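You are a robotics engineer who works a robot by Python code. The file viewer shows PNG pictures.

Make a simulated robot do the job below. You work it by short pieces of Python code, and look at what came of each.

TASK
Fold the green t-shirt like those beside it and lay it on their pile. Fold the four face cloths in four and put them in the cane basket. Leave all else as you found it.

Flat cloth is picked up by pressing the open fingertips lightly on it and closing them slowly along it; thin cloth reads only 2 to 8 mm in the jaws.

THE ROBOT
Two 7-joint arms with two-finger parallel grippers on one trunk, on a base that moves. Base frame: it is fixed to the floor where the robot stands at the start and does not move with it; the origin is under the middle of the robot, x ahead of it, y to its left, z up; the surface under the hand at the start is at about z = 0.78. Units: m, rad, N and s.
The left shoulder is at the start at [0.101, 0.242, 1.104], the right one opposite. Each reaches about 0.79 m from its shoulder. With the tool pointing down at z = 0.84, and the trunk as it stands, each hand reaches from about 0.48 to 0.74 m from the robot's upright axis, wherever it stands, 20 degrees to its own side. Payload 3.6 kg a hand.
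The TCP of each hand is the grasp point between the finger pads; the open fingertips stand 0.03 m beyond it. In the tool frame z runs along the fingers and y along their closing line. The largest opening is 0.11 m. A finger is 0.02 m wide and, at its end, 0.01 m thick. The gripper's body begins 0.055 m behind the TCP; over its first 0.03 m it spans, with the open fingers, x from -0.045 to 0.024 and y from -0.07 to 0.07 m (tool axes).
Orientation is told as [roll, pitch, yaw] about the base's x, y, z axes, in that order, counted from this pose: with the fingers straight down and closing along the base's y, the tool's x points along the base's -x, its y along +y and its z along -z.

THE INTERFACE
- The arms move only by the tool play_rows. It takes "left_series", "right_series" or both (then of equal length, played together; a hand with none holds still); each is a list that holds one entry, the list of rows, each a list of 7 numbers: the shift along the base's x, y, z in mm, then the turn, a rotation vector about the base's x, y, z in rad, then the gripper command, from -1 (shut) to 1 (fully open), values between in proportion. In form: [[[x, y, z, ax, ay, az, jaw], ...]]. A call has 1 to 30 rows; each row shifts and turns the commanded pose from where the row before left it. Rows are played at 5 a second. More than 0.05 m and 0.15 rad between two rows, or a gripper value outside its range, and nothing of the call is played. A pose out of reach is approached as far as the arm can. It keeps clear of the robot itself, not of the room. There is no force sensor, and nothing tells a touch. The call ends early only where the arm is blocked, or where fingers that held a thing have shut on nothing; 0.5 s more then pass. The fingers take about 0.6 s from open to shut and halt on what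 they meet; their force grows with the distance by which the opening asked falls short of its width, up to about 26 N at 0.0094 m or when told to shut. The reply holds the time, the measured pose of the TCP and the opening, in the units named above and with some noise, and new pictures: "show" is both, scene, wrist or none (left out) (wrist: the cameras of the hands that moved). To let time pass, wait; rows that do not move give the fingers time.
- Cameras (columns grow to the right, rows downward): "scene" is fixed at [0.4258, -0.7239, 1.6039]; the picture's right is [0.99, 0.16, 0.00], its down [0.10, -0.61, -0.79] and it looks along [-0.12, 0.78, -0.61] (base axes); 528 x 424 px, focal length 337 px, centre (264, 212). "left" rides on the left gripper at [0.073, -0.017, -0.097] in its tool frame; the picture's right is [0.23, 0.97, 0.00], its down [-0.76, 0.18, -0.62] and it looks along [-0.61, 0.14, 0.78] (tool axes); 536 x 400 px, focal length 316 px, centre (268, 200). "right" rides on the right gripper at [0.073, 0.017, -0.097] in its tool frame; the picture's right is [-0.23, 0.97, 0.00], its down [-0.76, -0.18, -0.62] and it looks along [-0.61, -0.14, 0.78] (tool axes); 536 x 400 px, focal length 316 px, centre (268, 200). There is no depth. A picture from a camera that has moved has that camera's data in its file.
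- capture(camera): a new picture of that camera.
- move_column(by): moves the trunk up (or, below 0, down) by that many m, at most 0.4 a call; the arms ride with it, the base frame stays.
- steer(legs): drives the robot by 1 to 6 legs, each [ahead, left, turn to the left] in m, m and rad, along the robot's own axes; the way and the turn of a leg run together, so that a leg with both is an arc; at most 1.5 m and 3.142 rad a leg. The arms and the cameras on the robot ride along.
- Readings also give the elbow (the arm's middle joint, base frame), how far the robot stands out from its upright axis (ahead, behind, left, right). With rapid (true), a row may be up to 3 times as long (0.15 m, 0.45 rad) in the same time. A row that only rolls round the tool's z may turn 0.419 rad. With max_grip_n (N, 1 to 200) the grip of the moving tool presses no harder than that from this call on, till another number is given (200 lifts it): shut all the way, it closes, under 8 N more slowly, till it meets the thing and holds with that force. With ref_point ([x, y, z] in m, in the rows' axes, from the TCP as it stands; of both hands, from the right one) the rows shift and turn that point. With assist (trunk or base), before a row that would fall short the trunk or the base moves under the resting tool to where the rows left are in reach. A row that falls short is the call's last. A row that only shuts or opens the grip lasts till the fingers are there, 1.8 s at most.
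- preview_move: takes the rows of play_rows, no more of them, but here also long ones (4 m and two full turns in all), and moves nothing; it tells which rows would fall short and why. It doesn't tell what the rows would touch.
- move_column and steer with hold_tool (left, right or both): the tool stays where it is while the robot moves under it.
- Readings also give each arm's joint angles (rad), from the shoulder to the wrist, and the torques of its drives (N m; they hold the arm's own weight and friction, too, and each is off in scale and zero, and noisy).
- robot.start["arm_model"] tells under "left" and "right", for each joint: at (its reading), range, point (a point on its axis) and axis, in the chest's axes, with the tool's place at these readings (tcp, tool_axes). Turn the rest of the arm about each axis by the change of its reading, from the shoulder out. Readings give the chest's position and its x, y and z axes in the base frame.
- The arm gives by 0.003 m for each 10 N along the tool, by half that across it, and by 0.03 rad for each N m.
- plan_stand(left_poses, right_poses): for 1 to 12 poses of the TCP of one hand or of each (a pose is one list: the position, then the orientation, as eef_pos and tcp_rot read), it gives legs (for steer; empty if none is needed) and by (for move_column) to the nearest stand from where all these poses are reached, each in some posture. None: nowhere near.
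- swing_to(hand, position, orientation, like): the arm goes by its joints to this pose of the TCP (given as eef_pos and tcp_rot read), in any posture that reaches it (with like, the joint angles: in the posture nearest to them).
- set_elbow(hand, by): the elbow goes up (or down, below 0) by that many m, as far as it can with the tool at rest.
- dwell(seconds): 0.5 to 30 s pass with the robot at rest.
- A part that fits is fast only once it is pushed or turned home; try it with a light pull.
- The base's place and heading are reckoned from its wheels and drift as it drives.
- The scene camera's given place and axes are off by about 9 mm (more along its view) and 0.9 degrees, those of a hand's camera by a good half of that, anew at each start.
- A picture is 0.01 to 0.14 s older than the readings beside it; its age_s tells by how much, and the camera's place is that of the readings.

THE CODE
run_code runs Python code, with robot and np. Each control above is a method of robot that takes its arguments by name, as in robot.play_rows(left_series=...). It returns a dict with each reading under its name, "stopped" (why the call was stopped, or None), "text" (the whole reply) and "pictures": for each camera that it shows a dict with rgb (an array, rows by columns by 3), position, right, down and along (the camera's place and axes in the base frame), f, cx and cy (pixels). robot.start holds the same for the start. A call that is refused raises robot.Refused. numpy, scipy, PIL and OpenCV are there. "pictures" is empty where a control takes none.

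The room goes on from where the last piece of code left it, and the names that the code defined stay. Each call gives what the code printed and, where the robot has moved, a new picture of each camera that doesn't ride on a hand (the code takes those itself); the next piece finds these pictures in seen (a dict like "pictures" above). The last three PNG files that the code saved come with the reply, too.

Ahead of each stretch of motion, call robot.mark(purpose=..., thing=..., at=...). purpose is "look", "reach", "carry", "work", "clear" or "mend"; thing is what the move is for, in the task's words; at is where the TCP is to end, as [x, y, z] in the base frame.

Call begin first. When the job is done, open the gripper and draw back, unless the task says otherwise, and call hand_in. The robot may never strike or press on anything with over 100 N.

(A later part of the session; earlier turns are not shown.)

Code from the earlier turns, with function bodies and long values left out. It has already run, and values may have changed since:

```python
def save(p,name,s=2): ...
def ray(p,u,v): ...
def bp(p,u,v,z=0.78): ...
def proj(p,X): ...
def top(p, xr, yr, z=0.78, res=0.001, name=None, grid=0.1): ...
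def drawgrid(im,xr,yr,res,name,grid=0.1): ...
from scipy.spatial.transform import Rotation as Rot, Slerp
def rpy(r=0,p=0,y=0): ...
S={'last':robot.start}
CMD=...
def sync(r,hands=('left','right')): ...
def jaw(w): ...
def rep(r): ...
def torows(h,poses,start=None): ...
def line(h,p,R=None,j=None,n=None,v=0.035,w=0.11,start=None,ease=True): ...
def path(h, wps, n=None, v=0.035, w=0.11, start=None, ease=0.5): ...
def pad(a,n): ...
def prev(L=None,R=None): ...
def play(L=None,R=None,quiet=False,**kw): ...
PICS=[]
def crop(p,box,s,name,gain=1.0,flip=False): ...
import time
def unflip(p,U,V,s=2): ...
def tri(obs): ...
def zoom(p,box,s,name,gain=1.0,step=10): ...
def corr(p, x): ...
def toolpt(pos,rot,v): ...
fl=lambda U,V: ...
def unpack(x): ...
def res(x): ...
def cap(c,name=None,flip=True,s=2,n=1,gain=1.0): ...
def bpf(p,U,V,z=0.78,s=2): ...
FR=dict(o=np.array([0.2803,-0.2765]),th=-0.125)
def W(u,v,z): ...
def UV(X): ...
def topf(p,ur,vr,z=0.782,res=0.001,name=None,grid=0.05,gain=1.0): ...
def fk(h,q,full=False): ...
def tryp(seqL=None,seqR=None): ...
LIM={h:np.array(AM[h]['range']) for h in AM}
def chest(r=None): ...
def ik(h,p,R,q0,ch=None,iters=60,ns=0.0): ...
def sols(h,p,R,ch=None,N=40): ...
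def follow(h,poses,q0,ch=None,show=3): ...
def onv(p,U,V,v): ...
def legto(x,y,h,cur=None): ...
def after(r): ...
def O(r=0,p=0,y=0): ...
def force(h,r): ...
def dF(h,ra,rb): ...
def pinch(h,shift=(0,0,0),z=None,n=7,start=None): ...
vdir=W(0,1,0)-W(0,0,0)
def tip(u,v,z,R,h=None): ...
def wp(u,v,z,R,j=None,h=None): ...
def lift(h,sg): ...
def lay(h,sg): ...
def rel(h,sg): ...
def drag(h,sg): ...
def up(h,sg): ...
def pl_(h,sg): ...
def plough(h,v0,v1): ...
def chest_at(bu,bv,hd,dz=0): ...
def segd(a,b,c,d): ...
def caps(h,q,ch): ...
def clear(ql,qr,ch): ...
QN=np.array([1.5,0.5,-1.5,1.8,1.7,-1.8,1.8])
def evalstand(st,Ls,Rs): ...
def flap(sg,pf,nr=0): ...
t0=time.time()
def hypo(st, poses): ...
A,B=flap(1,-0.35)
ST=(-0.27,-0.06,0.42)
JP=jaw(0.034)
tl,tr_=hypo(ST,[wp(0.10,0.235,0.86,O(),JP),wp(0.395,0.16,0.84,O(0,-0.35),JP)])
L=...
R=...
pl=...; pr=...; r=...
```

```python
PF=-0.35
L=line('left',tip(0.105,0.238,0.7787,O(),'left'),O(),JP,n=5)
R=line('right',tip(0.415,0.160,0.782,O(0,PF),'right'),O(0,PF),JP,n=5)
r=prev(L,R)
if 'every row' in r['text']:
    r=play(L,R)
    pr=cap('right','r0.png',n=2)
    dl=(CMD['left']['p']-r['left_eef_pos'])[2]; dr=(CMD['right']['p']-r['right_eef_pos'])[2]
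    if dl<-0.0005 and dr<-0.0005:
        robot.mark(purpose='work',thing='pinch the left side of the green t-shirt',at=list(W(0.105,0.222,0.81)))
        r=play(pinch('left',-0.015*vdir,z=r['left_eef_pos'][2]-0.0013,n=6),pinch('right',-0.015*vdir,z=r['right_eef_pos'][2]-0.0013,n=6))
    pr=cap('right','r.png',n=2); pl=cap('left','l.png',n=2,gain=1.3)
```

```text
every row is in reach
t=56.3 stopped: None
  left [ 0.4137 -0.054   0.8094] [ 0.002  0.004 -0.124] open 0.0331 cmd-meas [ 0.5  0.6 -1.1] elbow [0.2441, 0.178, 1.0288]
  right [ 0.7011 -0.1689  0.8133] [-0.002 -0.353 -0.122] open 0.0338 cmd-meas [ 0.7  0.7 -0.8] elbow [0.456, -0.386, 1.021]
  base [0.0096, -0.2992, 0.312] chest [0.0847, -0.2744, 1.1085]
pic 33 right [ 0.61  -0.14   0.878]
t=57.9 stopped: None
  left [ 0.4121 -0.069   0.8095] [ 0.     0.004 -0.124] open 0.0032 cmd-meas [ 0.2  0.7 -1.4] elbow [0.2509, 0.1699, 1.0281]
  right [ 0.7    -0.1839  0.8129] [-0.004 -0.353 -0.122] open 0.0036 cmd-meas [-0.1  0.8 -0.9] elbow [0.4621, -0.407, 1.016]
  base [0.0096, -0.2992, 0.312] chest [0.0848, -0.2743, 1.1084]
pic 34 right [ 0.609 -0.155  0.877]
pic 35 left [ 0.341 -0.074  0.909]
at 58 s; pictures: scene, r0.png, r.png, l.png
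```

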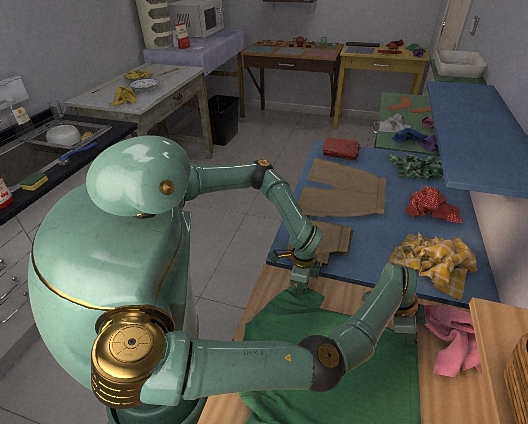

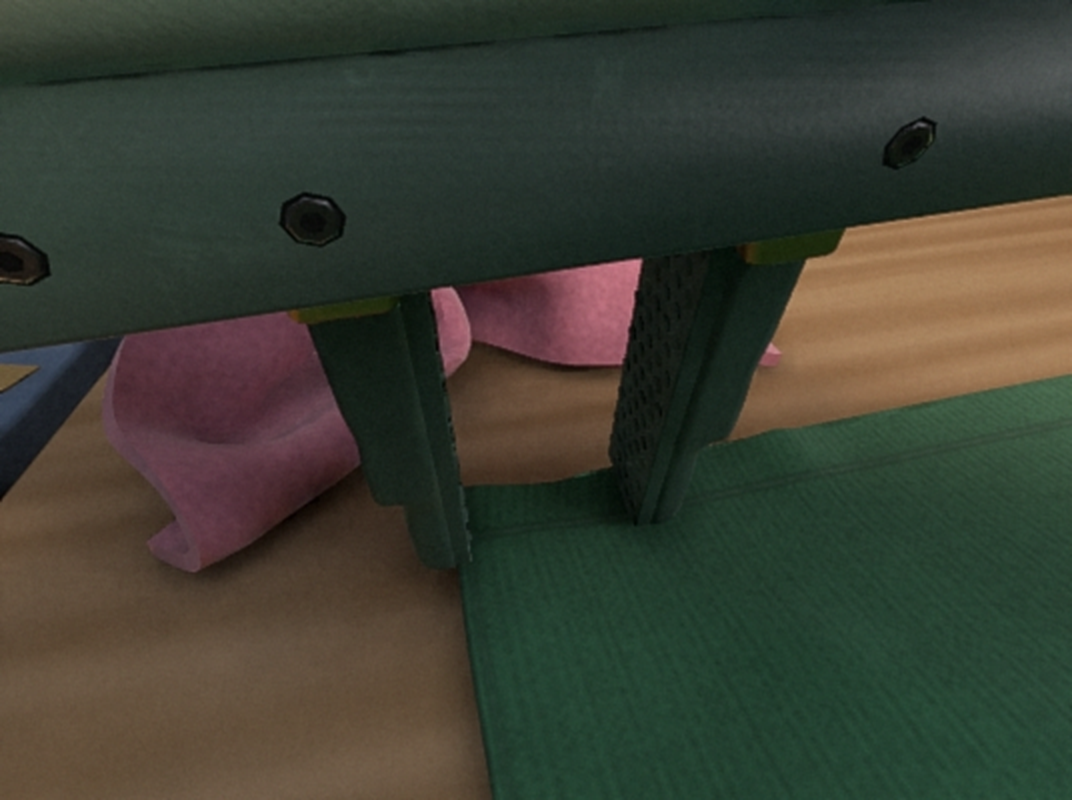

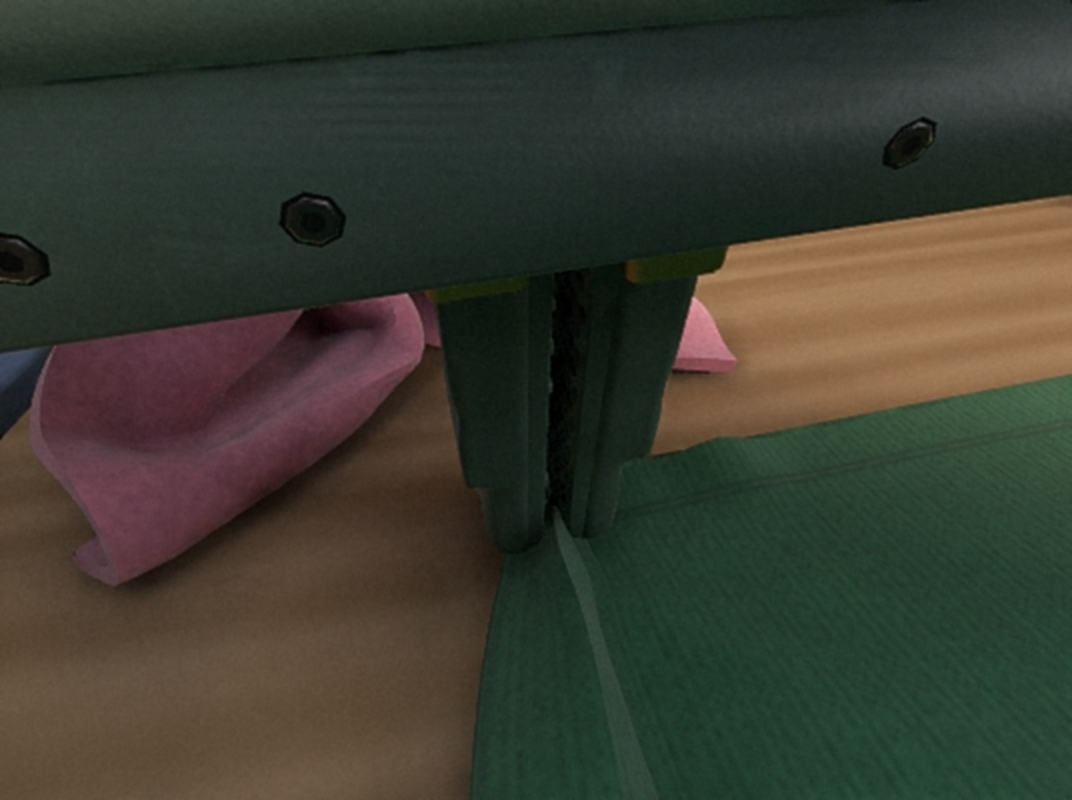

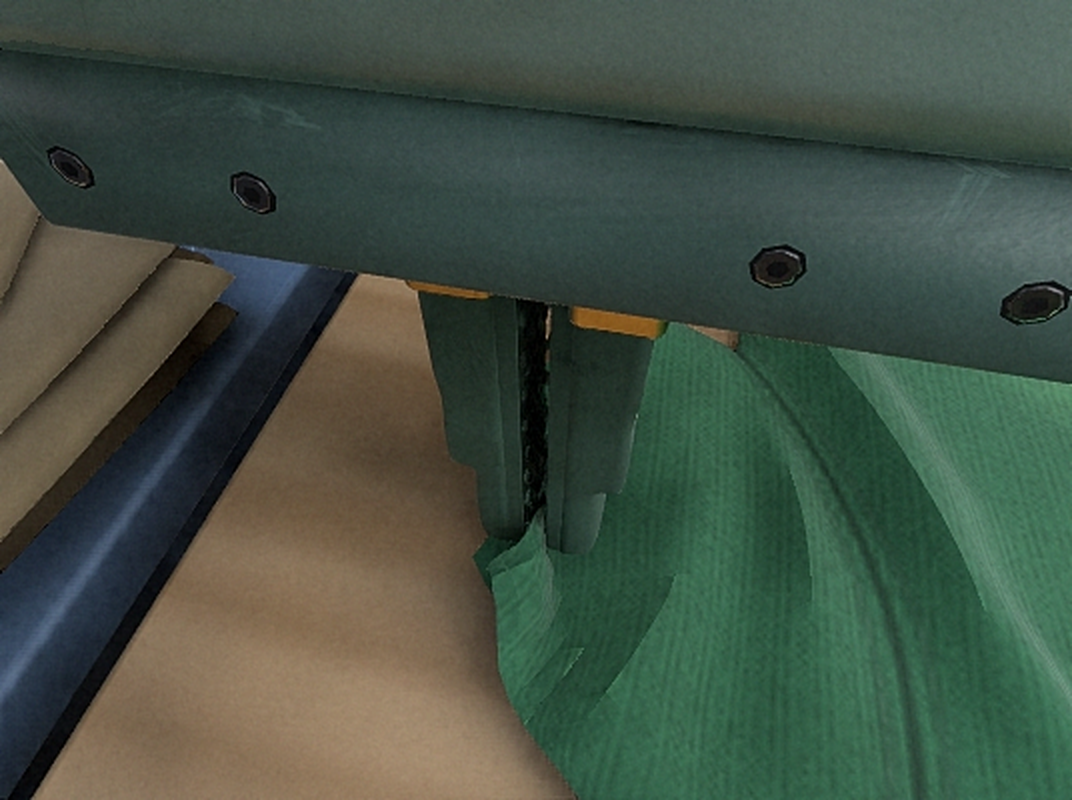

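```python
def arc(h,u,v0,v1,Rf,n=18,zend=0.795,hk=1.0,u1=None,z0=0.781):
    vc=(v0+v1)/2; r=abs(v0-v1)/2; sg=np.sign(v0-v1); out=[]; u1=u if u1 is None else u1
    for i in range(1,n+1):
        s=i/n; s=0.6*s+0.4*(3*s*s-2*s**3); a=np.pi*s
        k=1-0.12*np.sin(2*a)**2
        out.append(wp(u+(u1-u)*s,vc+sg*r*k*np.cos(a),z0+(zend-z0)*s+hk*r*k*np.sin(a),Rf(s),-1,h))
    return out
L=arc('left',0.105,0.223,-0.02,lambda s:O(),hk=0.9,u1=0.10)
R=arc('right',0.415,0.145,0.058,lambda s:O(0.5*s,PF),hk=1.0,zend=0.80,z0=0.784)
r=prev(L,R)
if 'every row' in r['text']:
    robot.mark(purpose='work',thing='fold the left side of the green t-shirt',at=list(L[-1][0]))
    r=play(L,R)
    pr=cap('right','r.png',n=2); pl=cap('left','l.png',n=2,gain=1.3)
    s=cap('scene',n=4); topf(s,(-0.1,0.6),(-0.3,0.35),z=0.785,res=0.0008,name='top.png',gain=1.2);
```

```text
every row is in reach
t=61.9 stopped: None
  left [ 0.3766 -0.3097  0.8248] [ 0.    -0.001 -0.122] open 0.0032 cmd-meas [ 0.4  0.9 -0.2] elbow [0.3379, -0.025, 1.0492]
  right [ 0.6887 -0.2854  0.8275] [ 0.499 -0.347 -0.127] open 0.0034 cmd-meas [-0.2  1.6 -0.5] elbow [0.446, -0.6, 0.9801]
  base [0.0097, -0.2992, 0.312] chest [0.0854, -0.2745, 1.1078]
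pic 36 right [ 0.593 -0.302  0.89 ]
pic 37 left [ 0.305 -0.315  0.923]
pic 38 scene [ 0.426 -0.719  1.598]
at 62 s; pictures: scene, r.png, l.png, top.png
```

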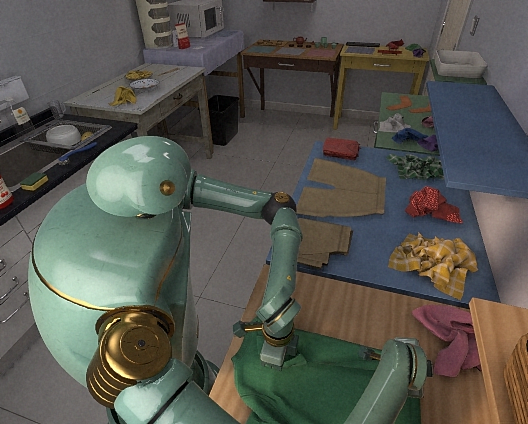

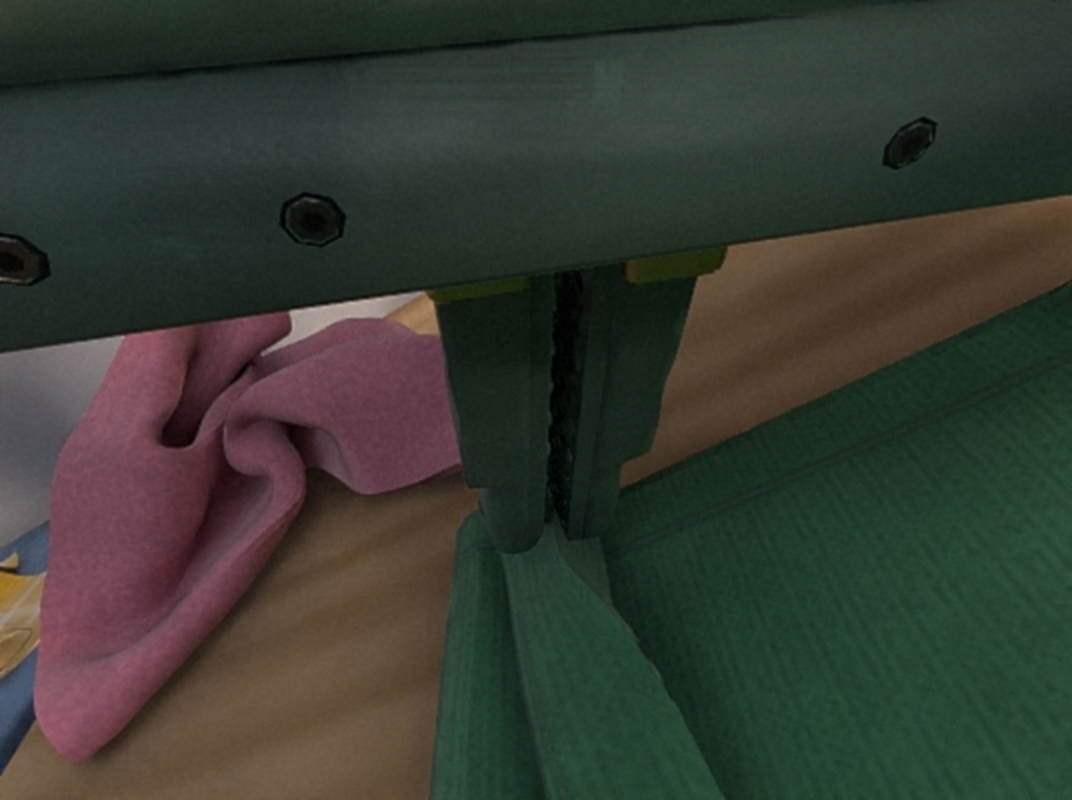

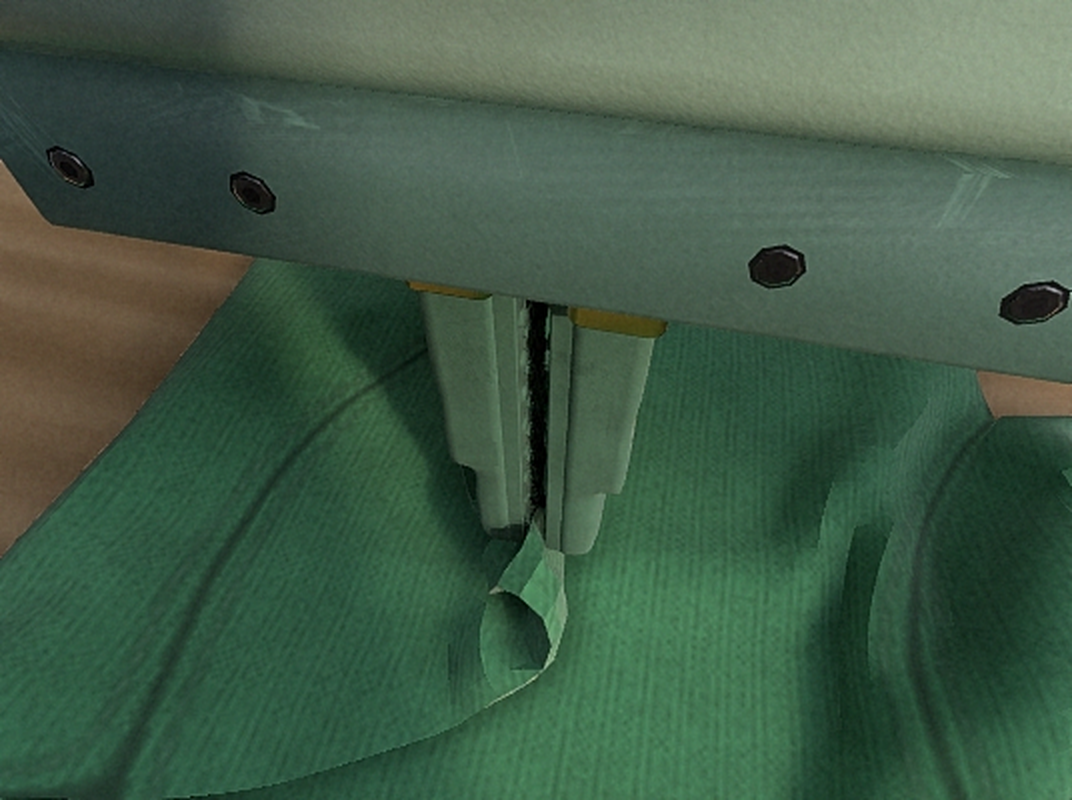

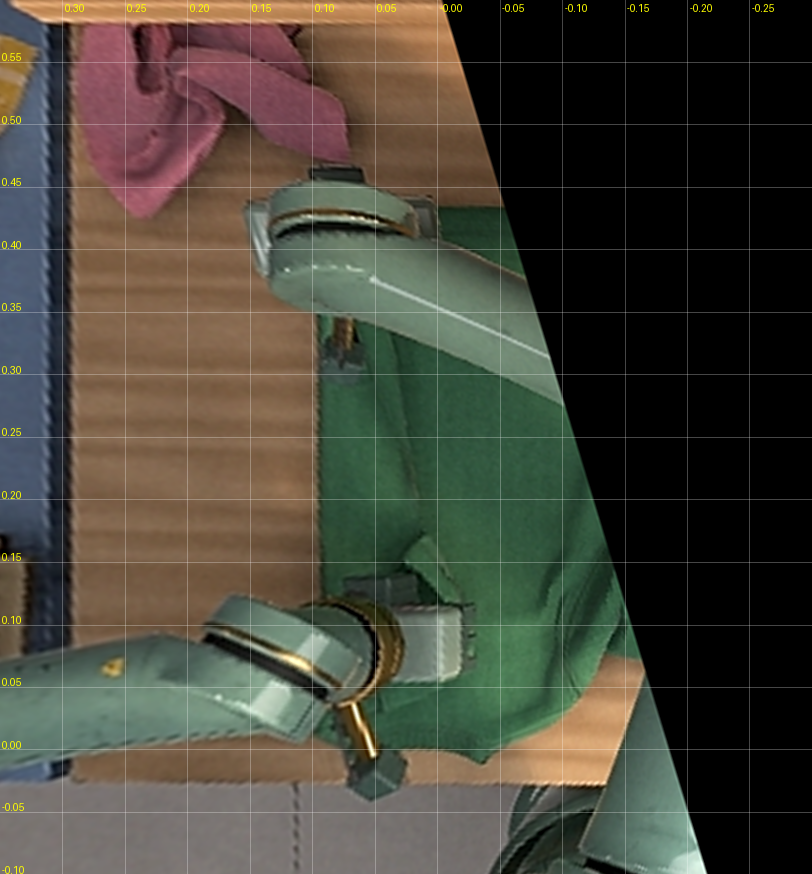

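```python
L=[wp(0.10,-0.015,0.792,O(),-1,'left'),wp(0.10,-0.010,0.790,O(),-1,'left'),wp(0.10,-0.016,0.791,O(),jaw(0.016),'left'),wp(0.10,-0.024,0.792,O(),jaw(0.03),'left'),wp(0.10,-0.034,0.796,O(),jaw(0.034),'left')]
R=[wp(0.415,0.063,0.797,O(0.5,PF),-1,'right'),wp(0.415,0.068,0.795,O(0.5,PF),-1,'right'),wp(0.415,0.062,0.798,O(0.5,PF),jaw(0.016),'right'),wp(0.415,0.054,0.801,O(0.5,PF),jaw(0.03),'right'),wp(0.415,0.044,0.806,O(0.48,PF),jaw(0.034),'right')]
L+=path('left',[wp(0.10,-0.045,0.83,O(),JP,'left'),wp(0.12,-0.0,0.88,O(),JP,'left')],start=L[-1],n=5)
R+=path('right',[wp(0.405,0.02,0.83,O(0.35,PF),JP,'right'),wp(0.36,-0.04,0.87,O(0.1,-0.2),JP,'right')],start=R[-1],n=5)
r=prev(L,R)
if 'every row' in r['text']:
    robot.mark(purpose='clear',thing='left side of the green t-shirt',at=list(L[-1][0]))
    r=play(L,R)
    pr=cap('right','r.png',n=2); pl=cap('left','l.png',n=2,gain=1.3)
    s=cap('scene',n=4); topf(s,(-0.1,0.6),(-0.3,0.35),z=0.785,res=0.0008,name='top.png',gain=1.2);
```

```text
every row is in reach
t=64.5 stopped: None
  left [ 0.399  -0.2921  0.9103] [-0.002  0.003 -0.122] open 0.0342 cmd-meas [ 0.4  0.6 -0.7] elbow [0.3412, -0.0079, 1.1069]
  right [ 0.6259 -0.3645  0.9019] [ 0.107 -0.204 -0.126] open 0.0339 cmd-meas [ 0.3  1.2 -0.3] elbow [0.453, -0.6347, 1.05]
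  base [0.0096, -0.2992, 0.312] chest [0.0849, -0.2749, 1.109]
pic 39 right [ 0.544 -0.347  0.98 ]
pic 40 left [ 0.328 -0.297  1.009]
pic 41 scene [ 0.426 -0.719  1.598]
at 64 s; pictures: scene, r.png, l.png, top.png
```

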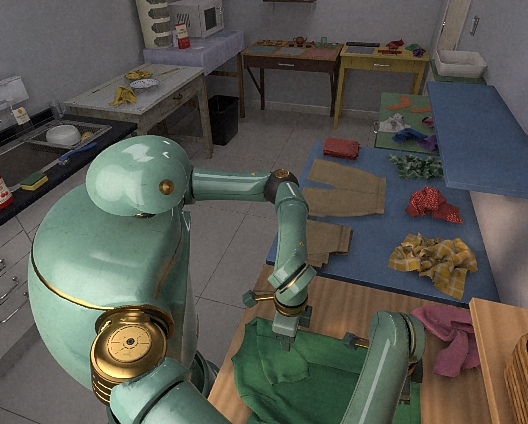

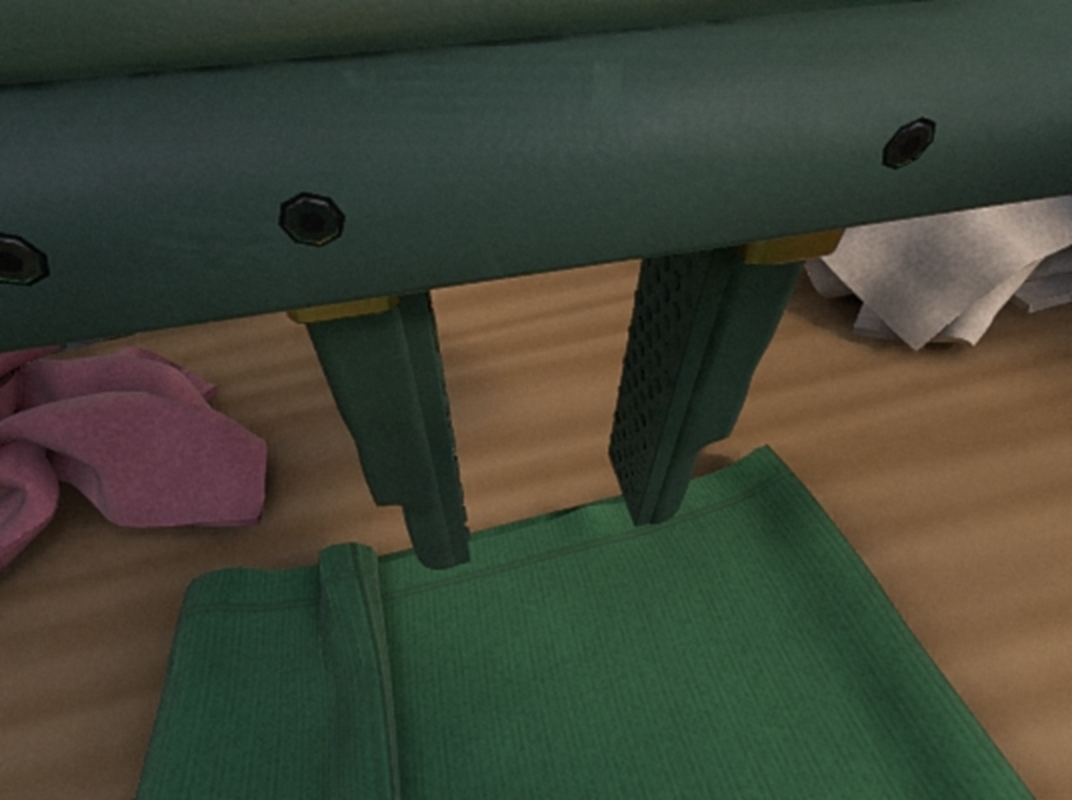

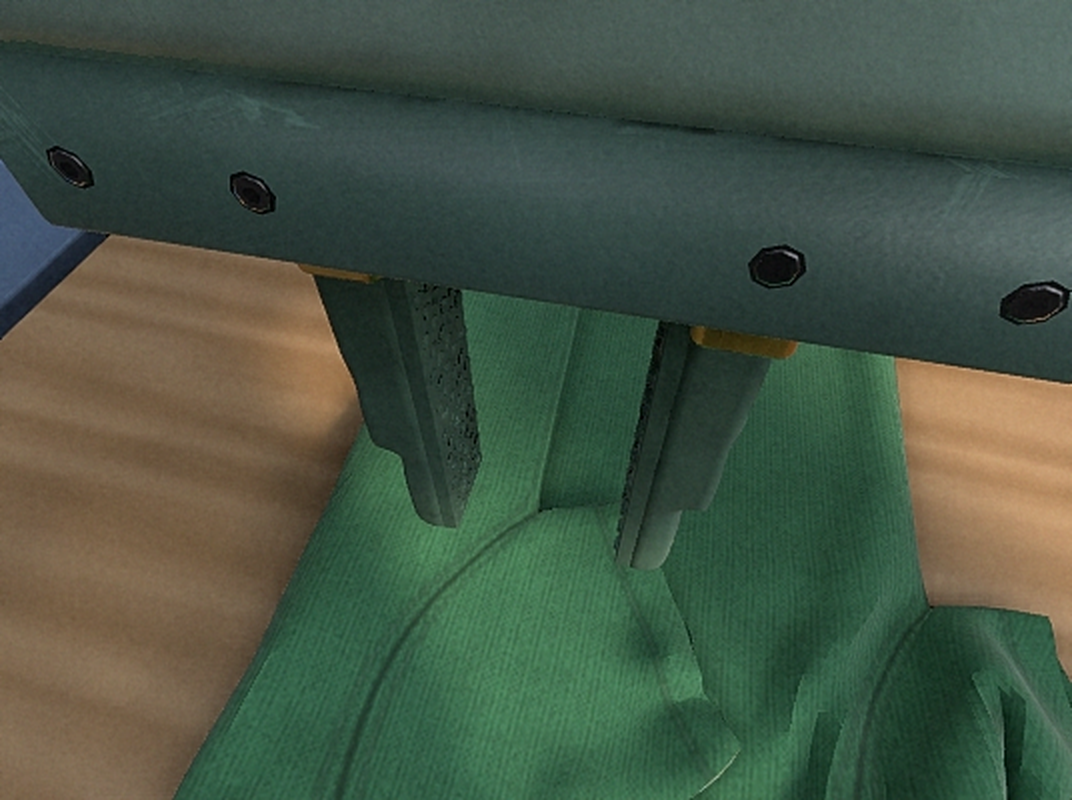

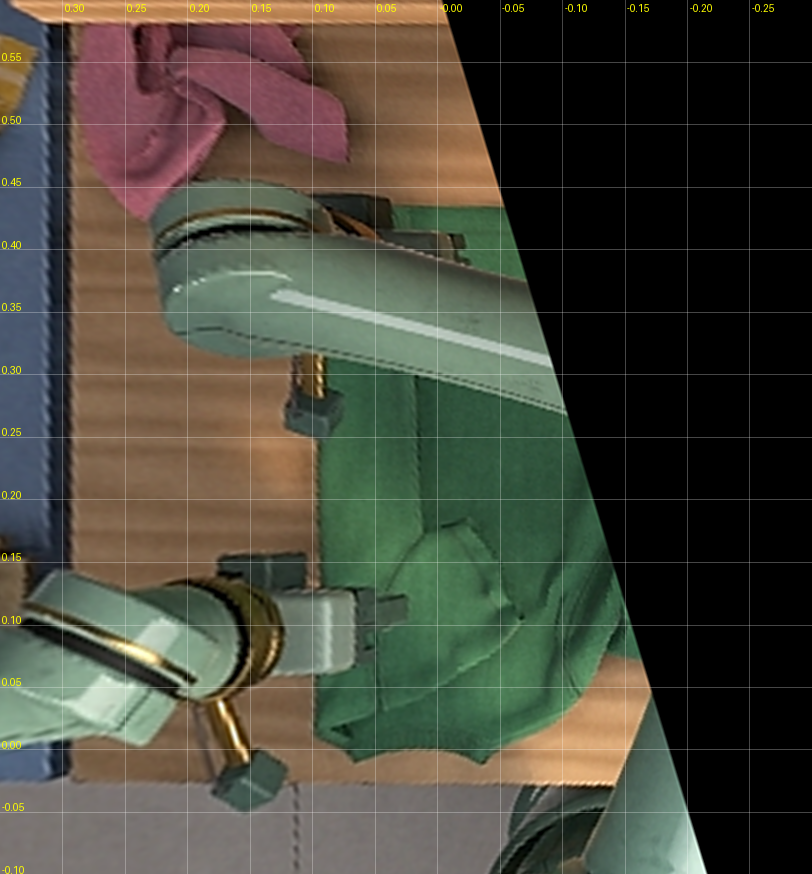

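```python
print(UV(bpf(PICS[5],260,680,0.74)),UV(bpf(PICS[5],440,790,0.55)))
ST=(-0.27,0.095,-0.42)
tl,tr_=hypo(ST,[wp(0.375,-0.125,0.835,O(0,-0.35),JP),wp(0.085,-0.175,0.87,O(),JP)])
L=path('left',[wp(0.21,0.19,0.87,O(0,-0.12,0.4),JP),tl],n=13)
R=path('right',[tr_],n=13)
r=prev(L,R)
if 'every row' in r['text']:
    robot.mark(purpose='reach',thing='right side of the green t-shirt',at=list(W(0.1,-0.175,0.81)))
    r=play(L,R,quiet=True)
    b=W(ST[0],ST[1],0)
    r=robot.steer(legs=[legto(b[0],b[1],FR['th']+ST[2])]); after(r)
    pr=cap('right','r.png',n=2); pl=cap('left',n=2,gain=1.3)
    a=topf(pl,(0.3,0.5),(-0.2,0.15),z=0.782,res=0.0004,name='t1.png',gain=1.5,grid=0.025); a=topf(pr,(0.0,0.25),(-0.3,0.05),z=0.784,res=0.0004,name='t2.png',gain=1.3,grid=0.025)
```

```text
[-0.029   0.2033  0.74  ] [-0.0246  0.1786  0.55  ]
every row is in reach
t=70.1 stopped: None
  left [ 0.6206 -0.4594  0.8634] [ 0.    -0.349 -0.145] open 0.0342 cmd-meas [0. 0. 0.] elbow [0.499, -0.1671, 1.0701]
  right [ 0.3368 -0.4692  0.9007] [ 0.     0.    -0.143] open 0.0339 cmd-meas [0. 0. 0.] elbow [0.135, -0.674, 1.0599]
  base [0.0234, -0.1473, -0.564] chest [0.0911, -0.1934, 1.1085]
pic 42 right [ 0.274 -0.443  0.993]
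pic 43 left [ 0.52  -0.459  0.932]
at 70 s; pictures: scene, r.png, t1.png, t2.png
```

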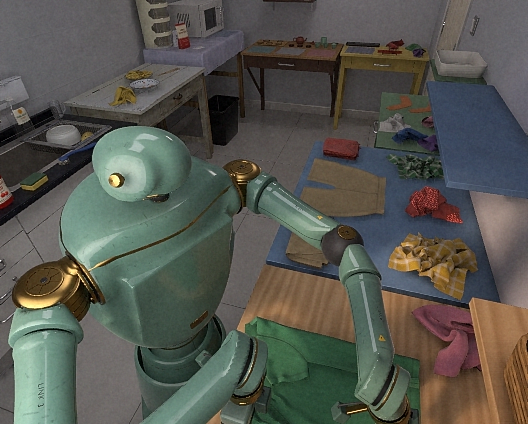

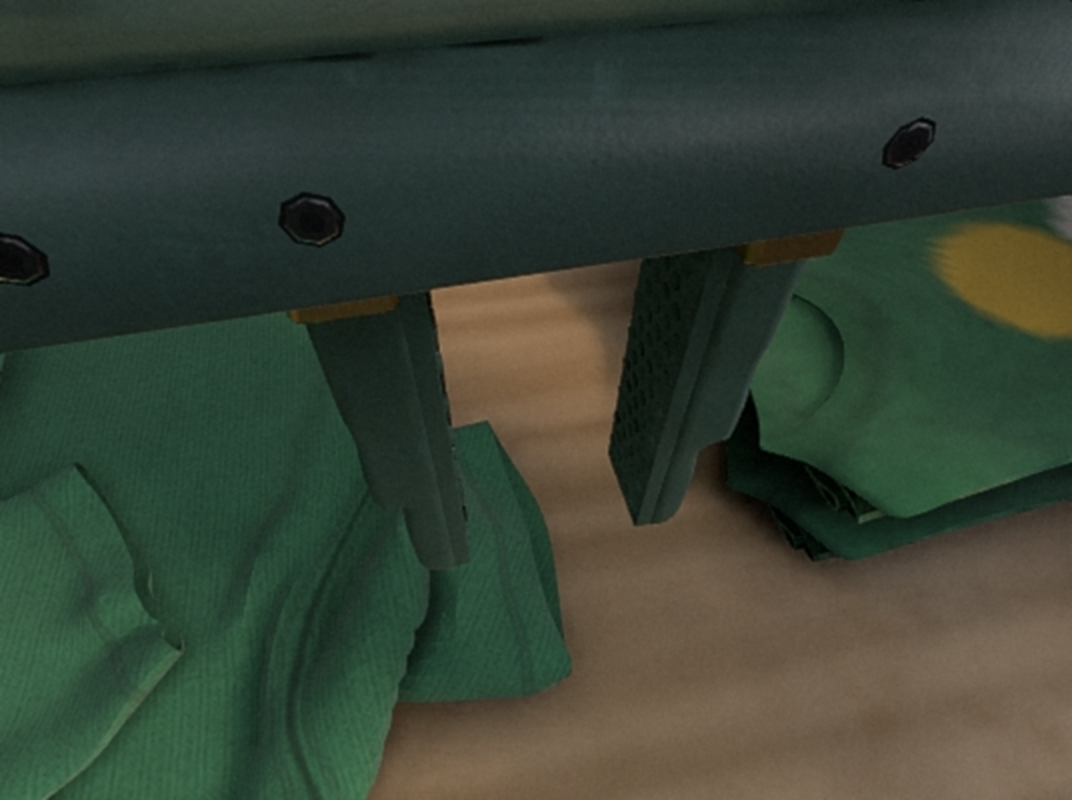

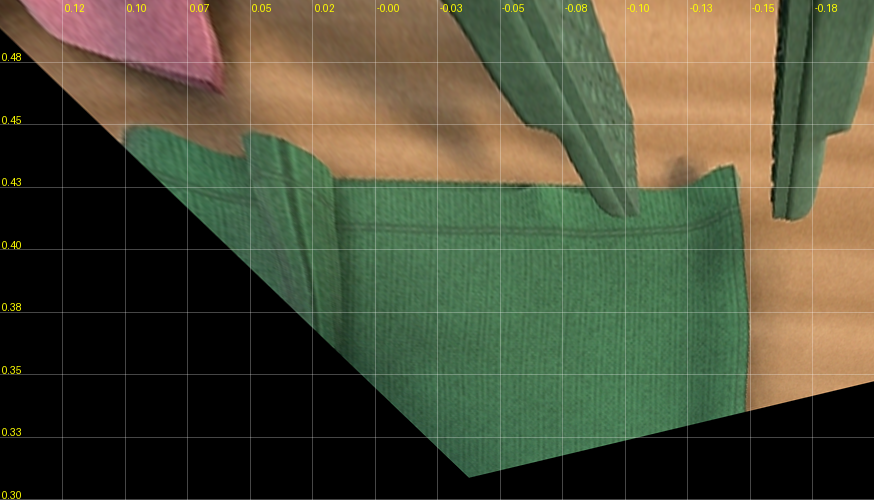

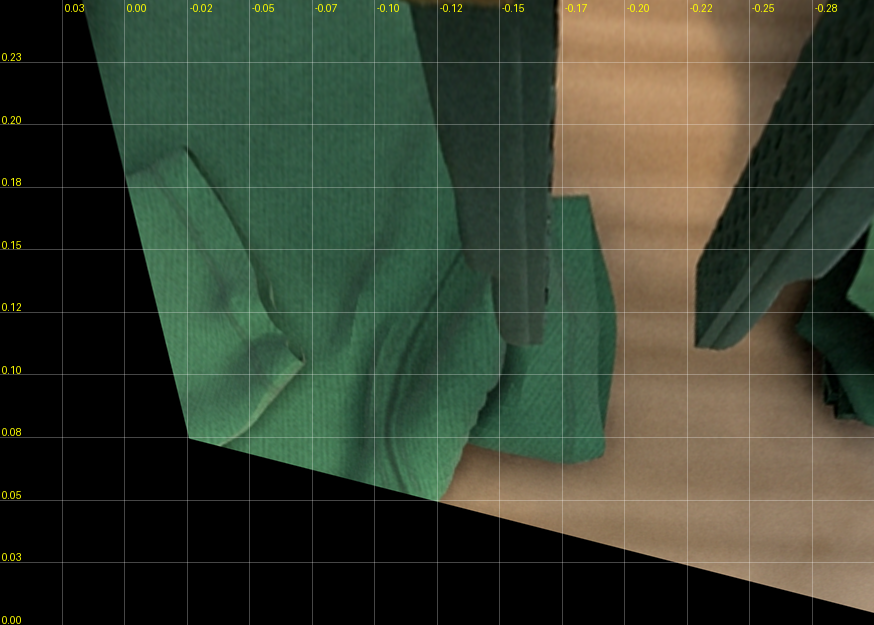

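```python
R=line('right',tip(0.083,-0.174,0.7787,O(),'right'),O(),JP,n=5)
L=line('left',tip(0.412,-0.129,0.7817,O(0,PF),'left'),O(0,PF),JP,n=5)
r=prev(L,R)
if 'every row' in r['text']:
    r=play(L,R)
    pr=cap('right','r0.png',n=2)
    dl=(CMD['left']['p']-r['left_eef_pos'])[2]; dr=(CMD['right']['p']-r['right_eef_pos'])[2]
    if dl<-0.0005 and dr<-0.0005:
        robot.mark(purpose='work',thing='pinch the right side of the green t-shirt',at=list(W(0.083,-0.16,0.81)))
        r=play(pinch('left',0.015*vdir,z=r['left_eef_pos'][2]-0.0013,n=6),pinch('right',0.012*vdir,z=r['right_eef_pos'][2]-0.0013,n=6))
    pr=cap('right','r.png',n=2); pl=cap('left','l.png',n=2,gain=1.3)
```

```text
every row is in reach
t=71.4 stopped: None
  left [ 0.6626 -0.4539  0.8105] [ 0.004 -0.351 -0.129] open 0.034 cmd-meas [ 0.2 -0.7 -1. ] elbow [0.479, -0.187, 1.0409]
  right [ 0.3404 -0.4588  0.8134] [ 0.002 -0.005 -0.127] open 0.0337 cmd-meas [ 0.6 -0.7 -2.4] elbow [0.1299, -0.6582, 0.994]
  base [0.0234, -0.1473, -0.564] chest [0.0904, -0.1929, 1.1088]
pic 44 right [ 0.276 -0.434  0.906]
t=73.2 stopped: None
  left [ 0.664  -0.4396  0.8104] [-0.003 -0.356 -0.122] open 0.0036 cmd-meas [ 0.7 -0.1 -1.2] elbow [0.494, -0.1658, 1.0398]
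  right [ 0.3416 -0.4474  0.8132] [-0.002 -0.007 -0.13 ] open 0.0034 cmd-meas [ 0.9 -0.2 -1.1] elbow [0.138, -0.653, 0.9941]
  base [0.0234, -0.1473, -0.564] chest [0.0906, -0.1932, 1.1086]
pic 45 right [ 0.278 -0.422  0.905]
pic 46 left [ 0.563 -0.441  0.879]
at 73 s; pictures: scene, r0.png, r.png, l.png
```

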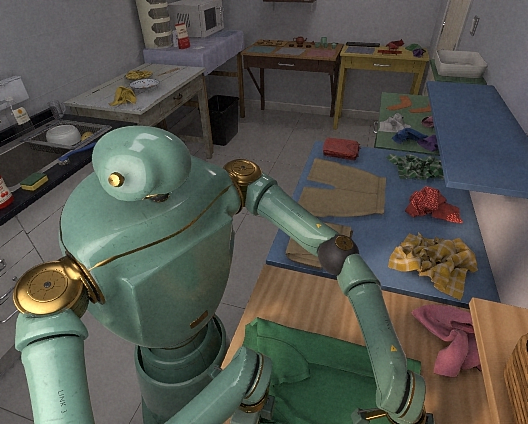

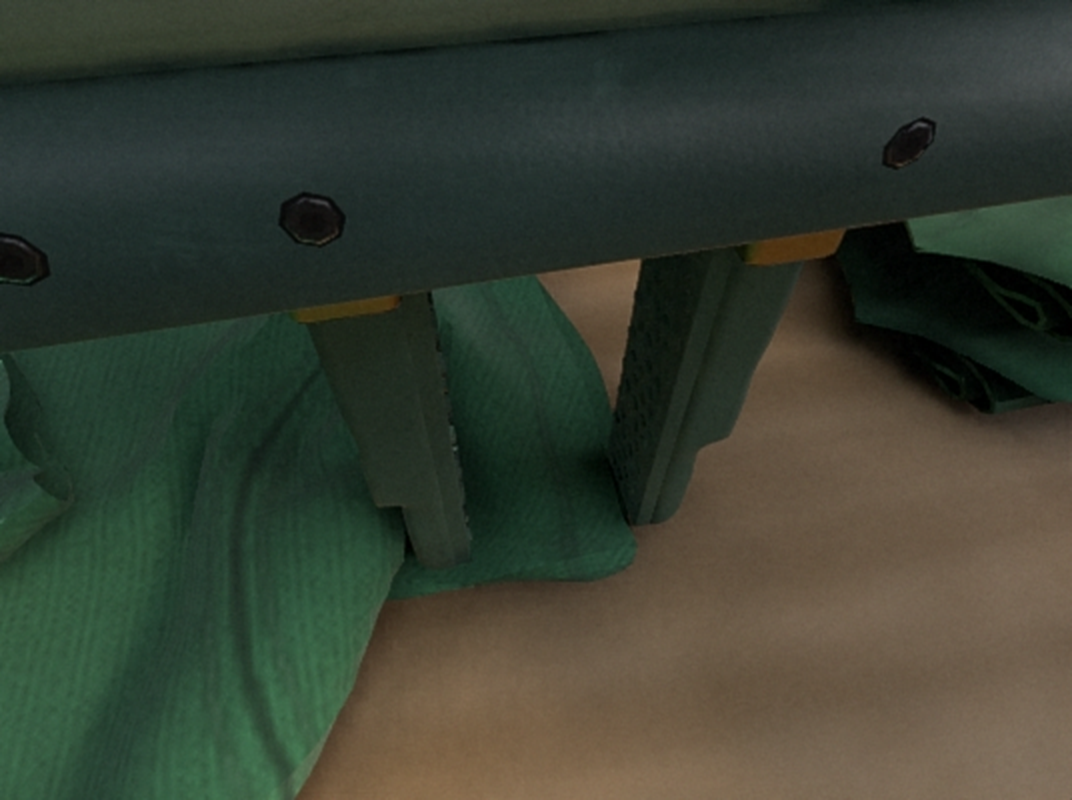

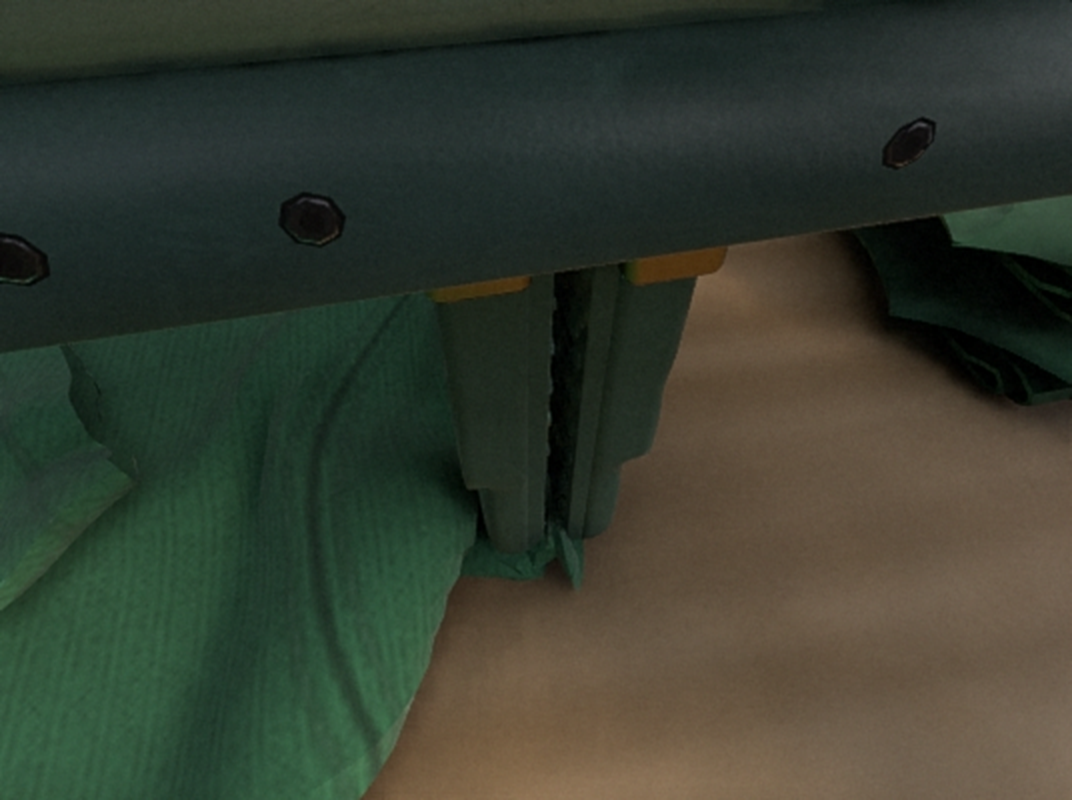

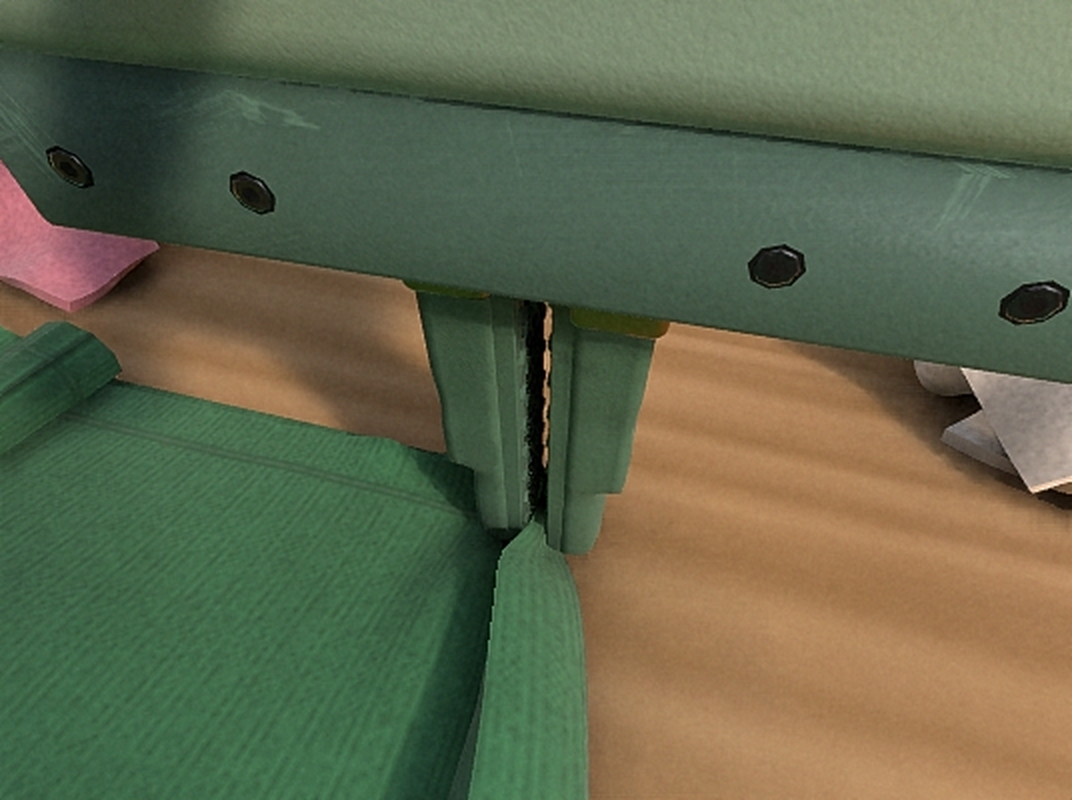

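```python
R=path('right',[wp(0.088,-0.185,0.787,O(),-1,'right'),wp(0.093,-0.209,0.788,O(),-1,'right')],n=5)
L=[(CMD['left']['p']+np.array([0,0,0.002]),CMD['left']['R'],-1)]*5
R+=arc('right',0.093,-0.209,0.03,lambda s:O(),hk=0.9,u1=0.097,zend=0.797,z0=0.788)
L+=arc('left',0.412,-0.114,-0.052,lambda s:O(-0.5*s,PF),hk=1.1,zend=0.797,z0=0.784)
r=prev(L,R)
if 'every row' in r['text']:
    robot.mark(purpose='work',thing='fold the right side of the green t-shirt',at=list(R[-1][0]))
    r=play(L,R)
    pr=cap('right','r.png',n=2); pl=cap('left','l.png',n=2,gain=1.3)
    s=cap('scene',n=4); topf(s,(-0.1,0.6),(-0.3,0.35),z=0.785,res=0.0008,name='top.png',gain=1.2);
```

```text
every row is in reach
t=78.4 stopped: None
  left [ 0.676  -0.3632  0.8211] [-0.499 -0.352 -0.124] open 0.0035 cmd-meas [-0.6 -0.9  0.2] elbow [0.5378, 0.0059, 1.018]
  right [ 0.379  -0.2584  0.8301] [-0.002 -0.002 -0.129] open 0.0034 cmd-meas [ 1.3 -0.4 -0.8] elbow [0.258, -0.5211, 1.0189]
  base [0.0234, -0.1473, -0.564] chest [0.0914, -0.1932, 1.108]
pic 47 right [ 0.316 -0.233  0.923]
pic 48 left [ 0.583 -0.317  0.885]
pic 49 scene [ 0.426 -0.719  1.598]
at 78 s; pictures: scene, r.png, l.png, top.png
```

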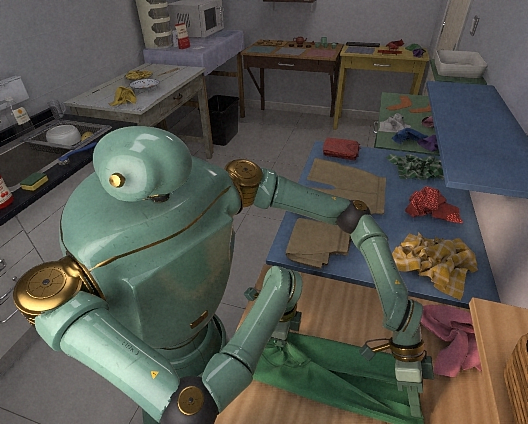

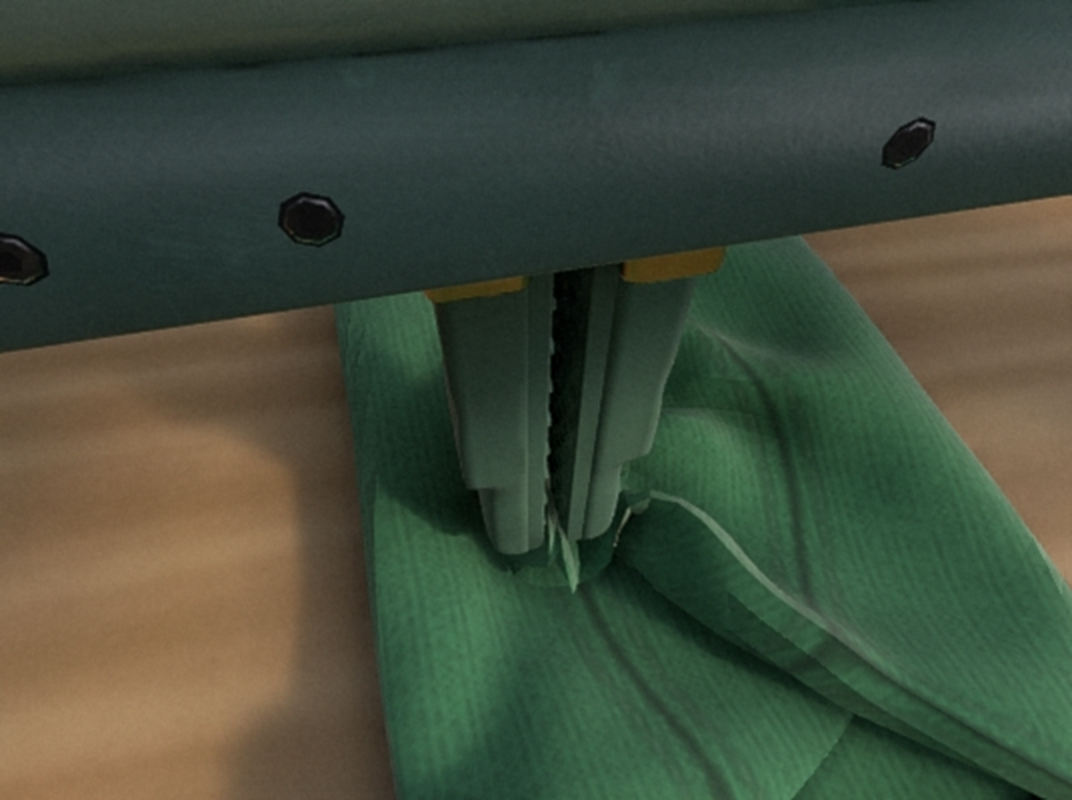

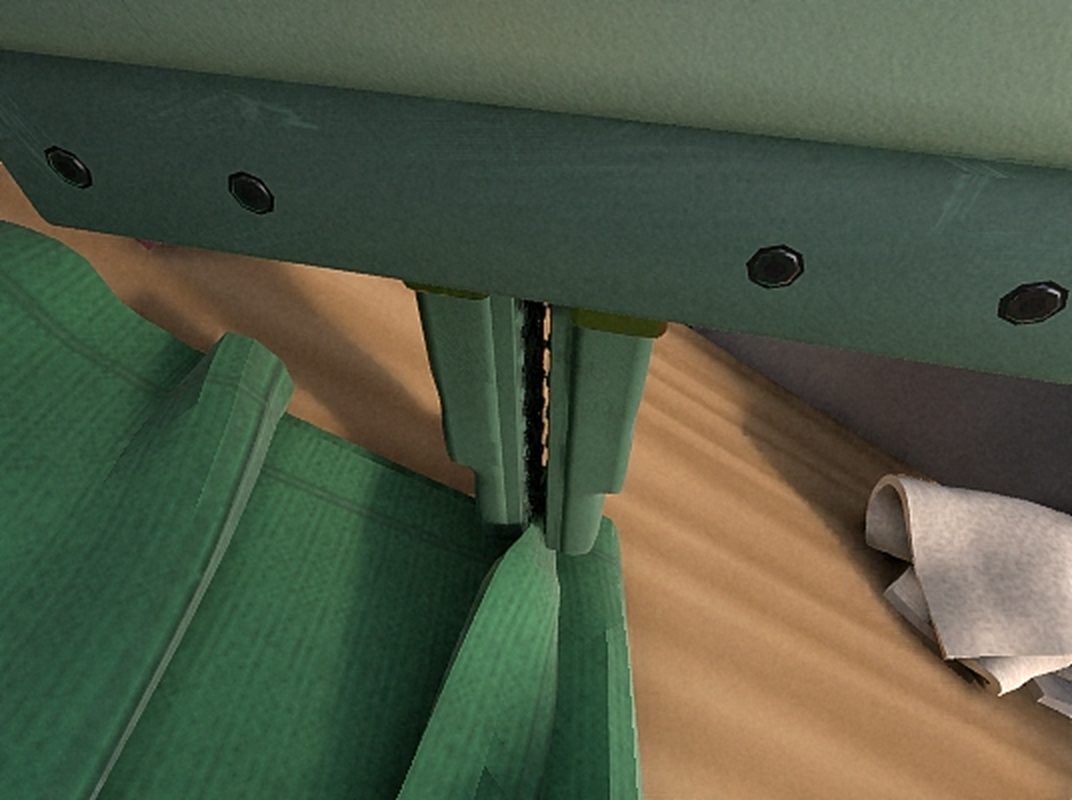

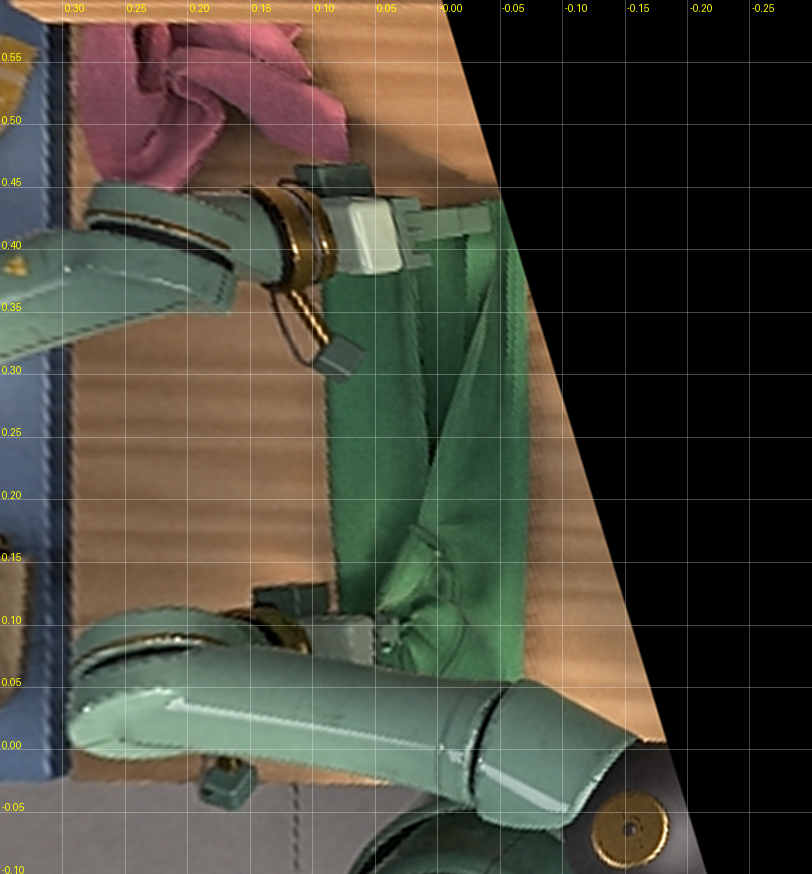

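```python
R=path('right',[wp(0.096,0.005,0.825,O(),-1,'right'),wp(0.095,-0.025,0.828,O(),-1,'right'),wp(0.095,-0.028,0.81,O(),-1,'right'),wp(0.095,-0.018,0.797,O(),-1,'right')],n=9)
L=path('left',[wp(0.412,-0.062,0.803,O(-0.45,PF),-1,'left'),wp(0.412,-0.066,0.796,O(-0.5,PF),-1,'left')],n=9)
r=play(L,R)
pr=cap('right','r.png',n=2); pl=cap('left','l.png',n=2,gain=1.3)
s=cap('scene',n=4); topf(s,(-0.1,0.6),(-0.3,0.35),z=0.785,res=0.0008,name='top.png',gain=1.2);
```

```text
t=80.6 stopped: None
  left [ 0.6743 -0.3774  0.82  ] [-0.497 -0.349 -0.122] open 0.0035 cmd-meas [-0.6 -0.6  0.3] elbow [0.538, -0.008, 1.016]
  right [ 0.3717 -0.3062  0.8295] [-0.003 -0.002 -0.129] open 0.0034 cmd-meas [ 0.6 -0.  -0.2] elbow [0.237, -0.5621, 1.018]
  base [0.0234, -0.1473, -0.564] chest [0.0916, -0.1933, 1.1079]
pic 50 right [ 0.308 -0.281  0.922]
pic 51 left [ 0.581 -0.331  0.884]
pic 52 scene [ 0.426 -0.719  1.598]
at 81 s; pictures: scene, r.png, l.png, top.png
```

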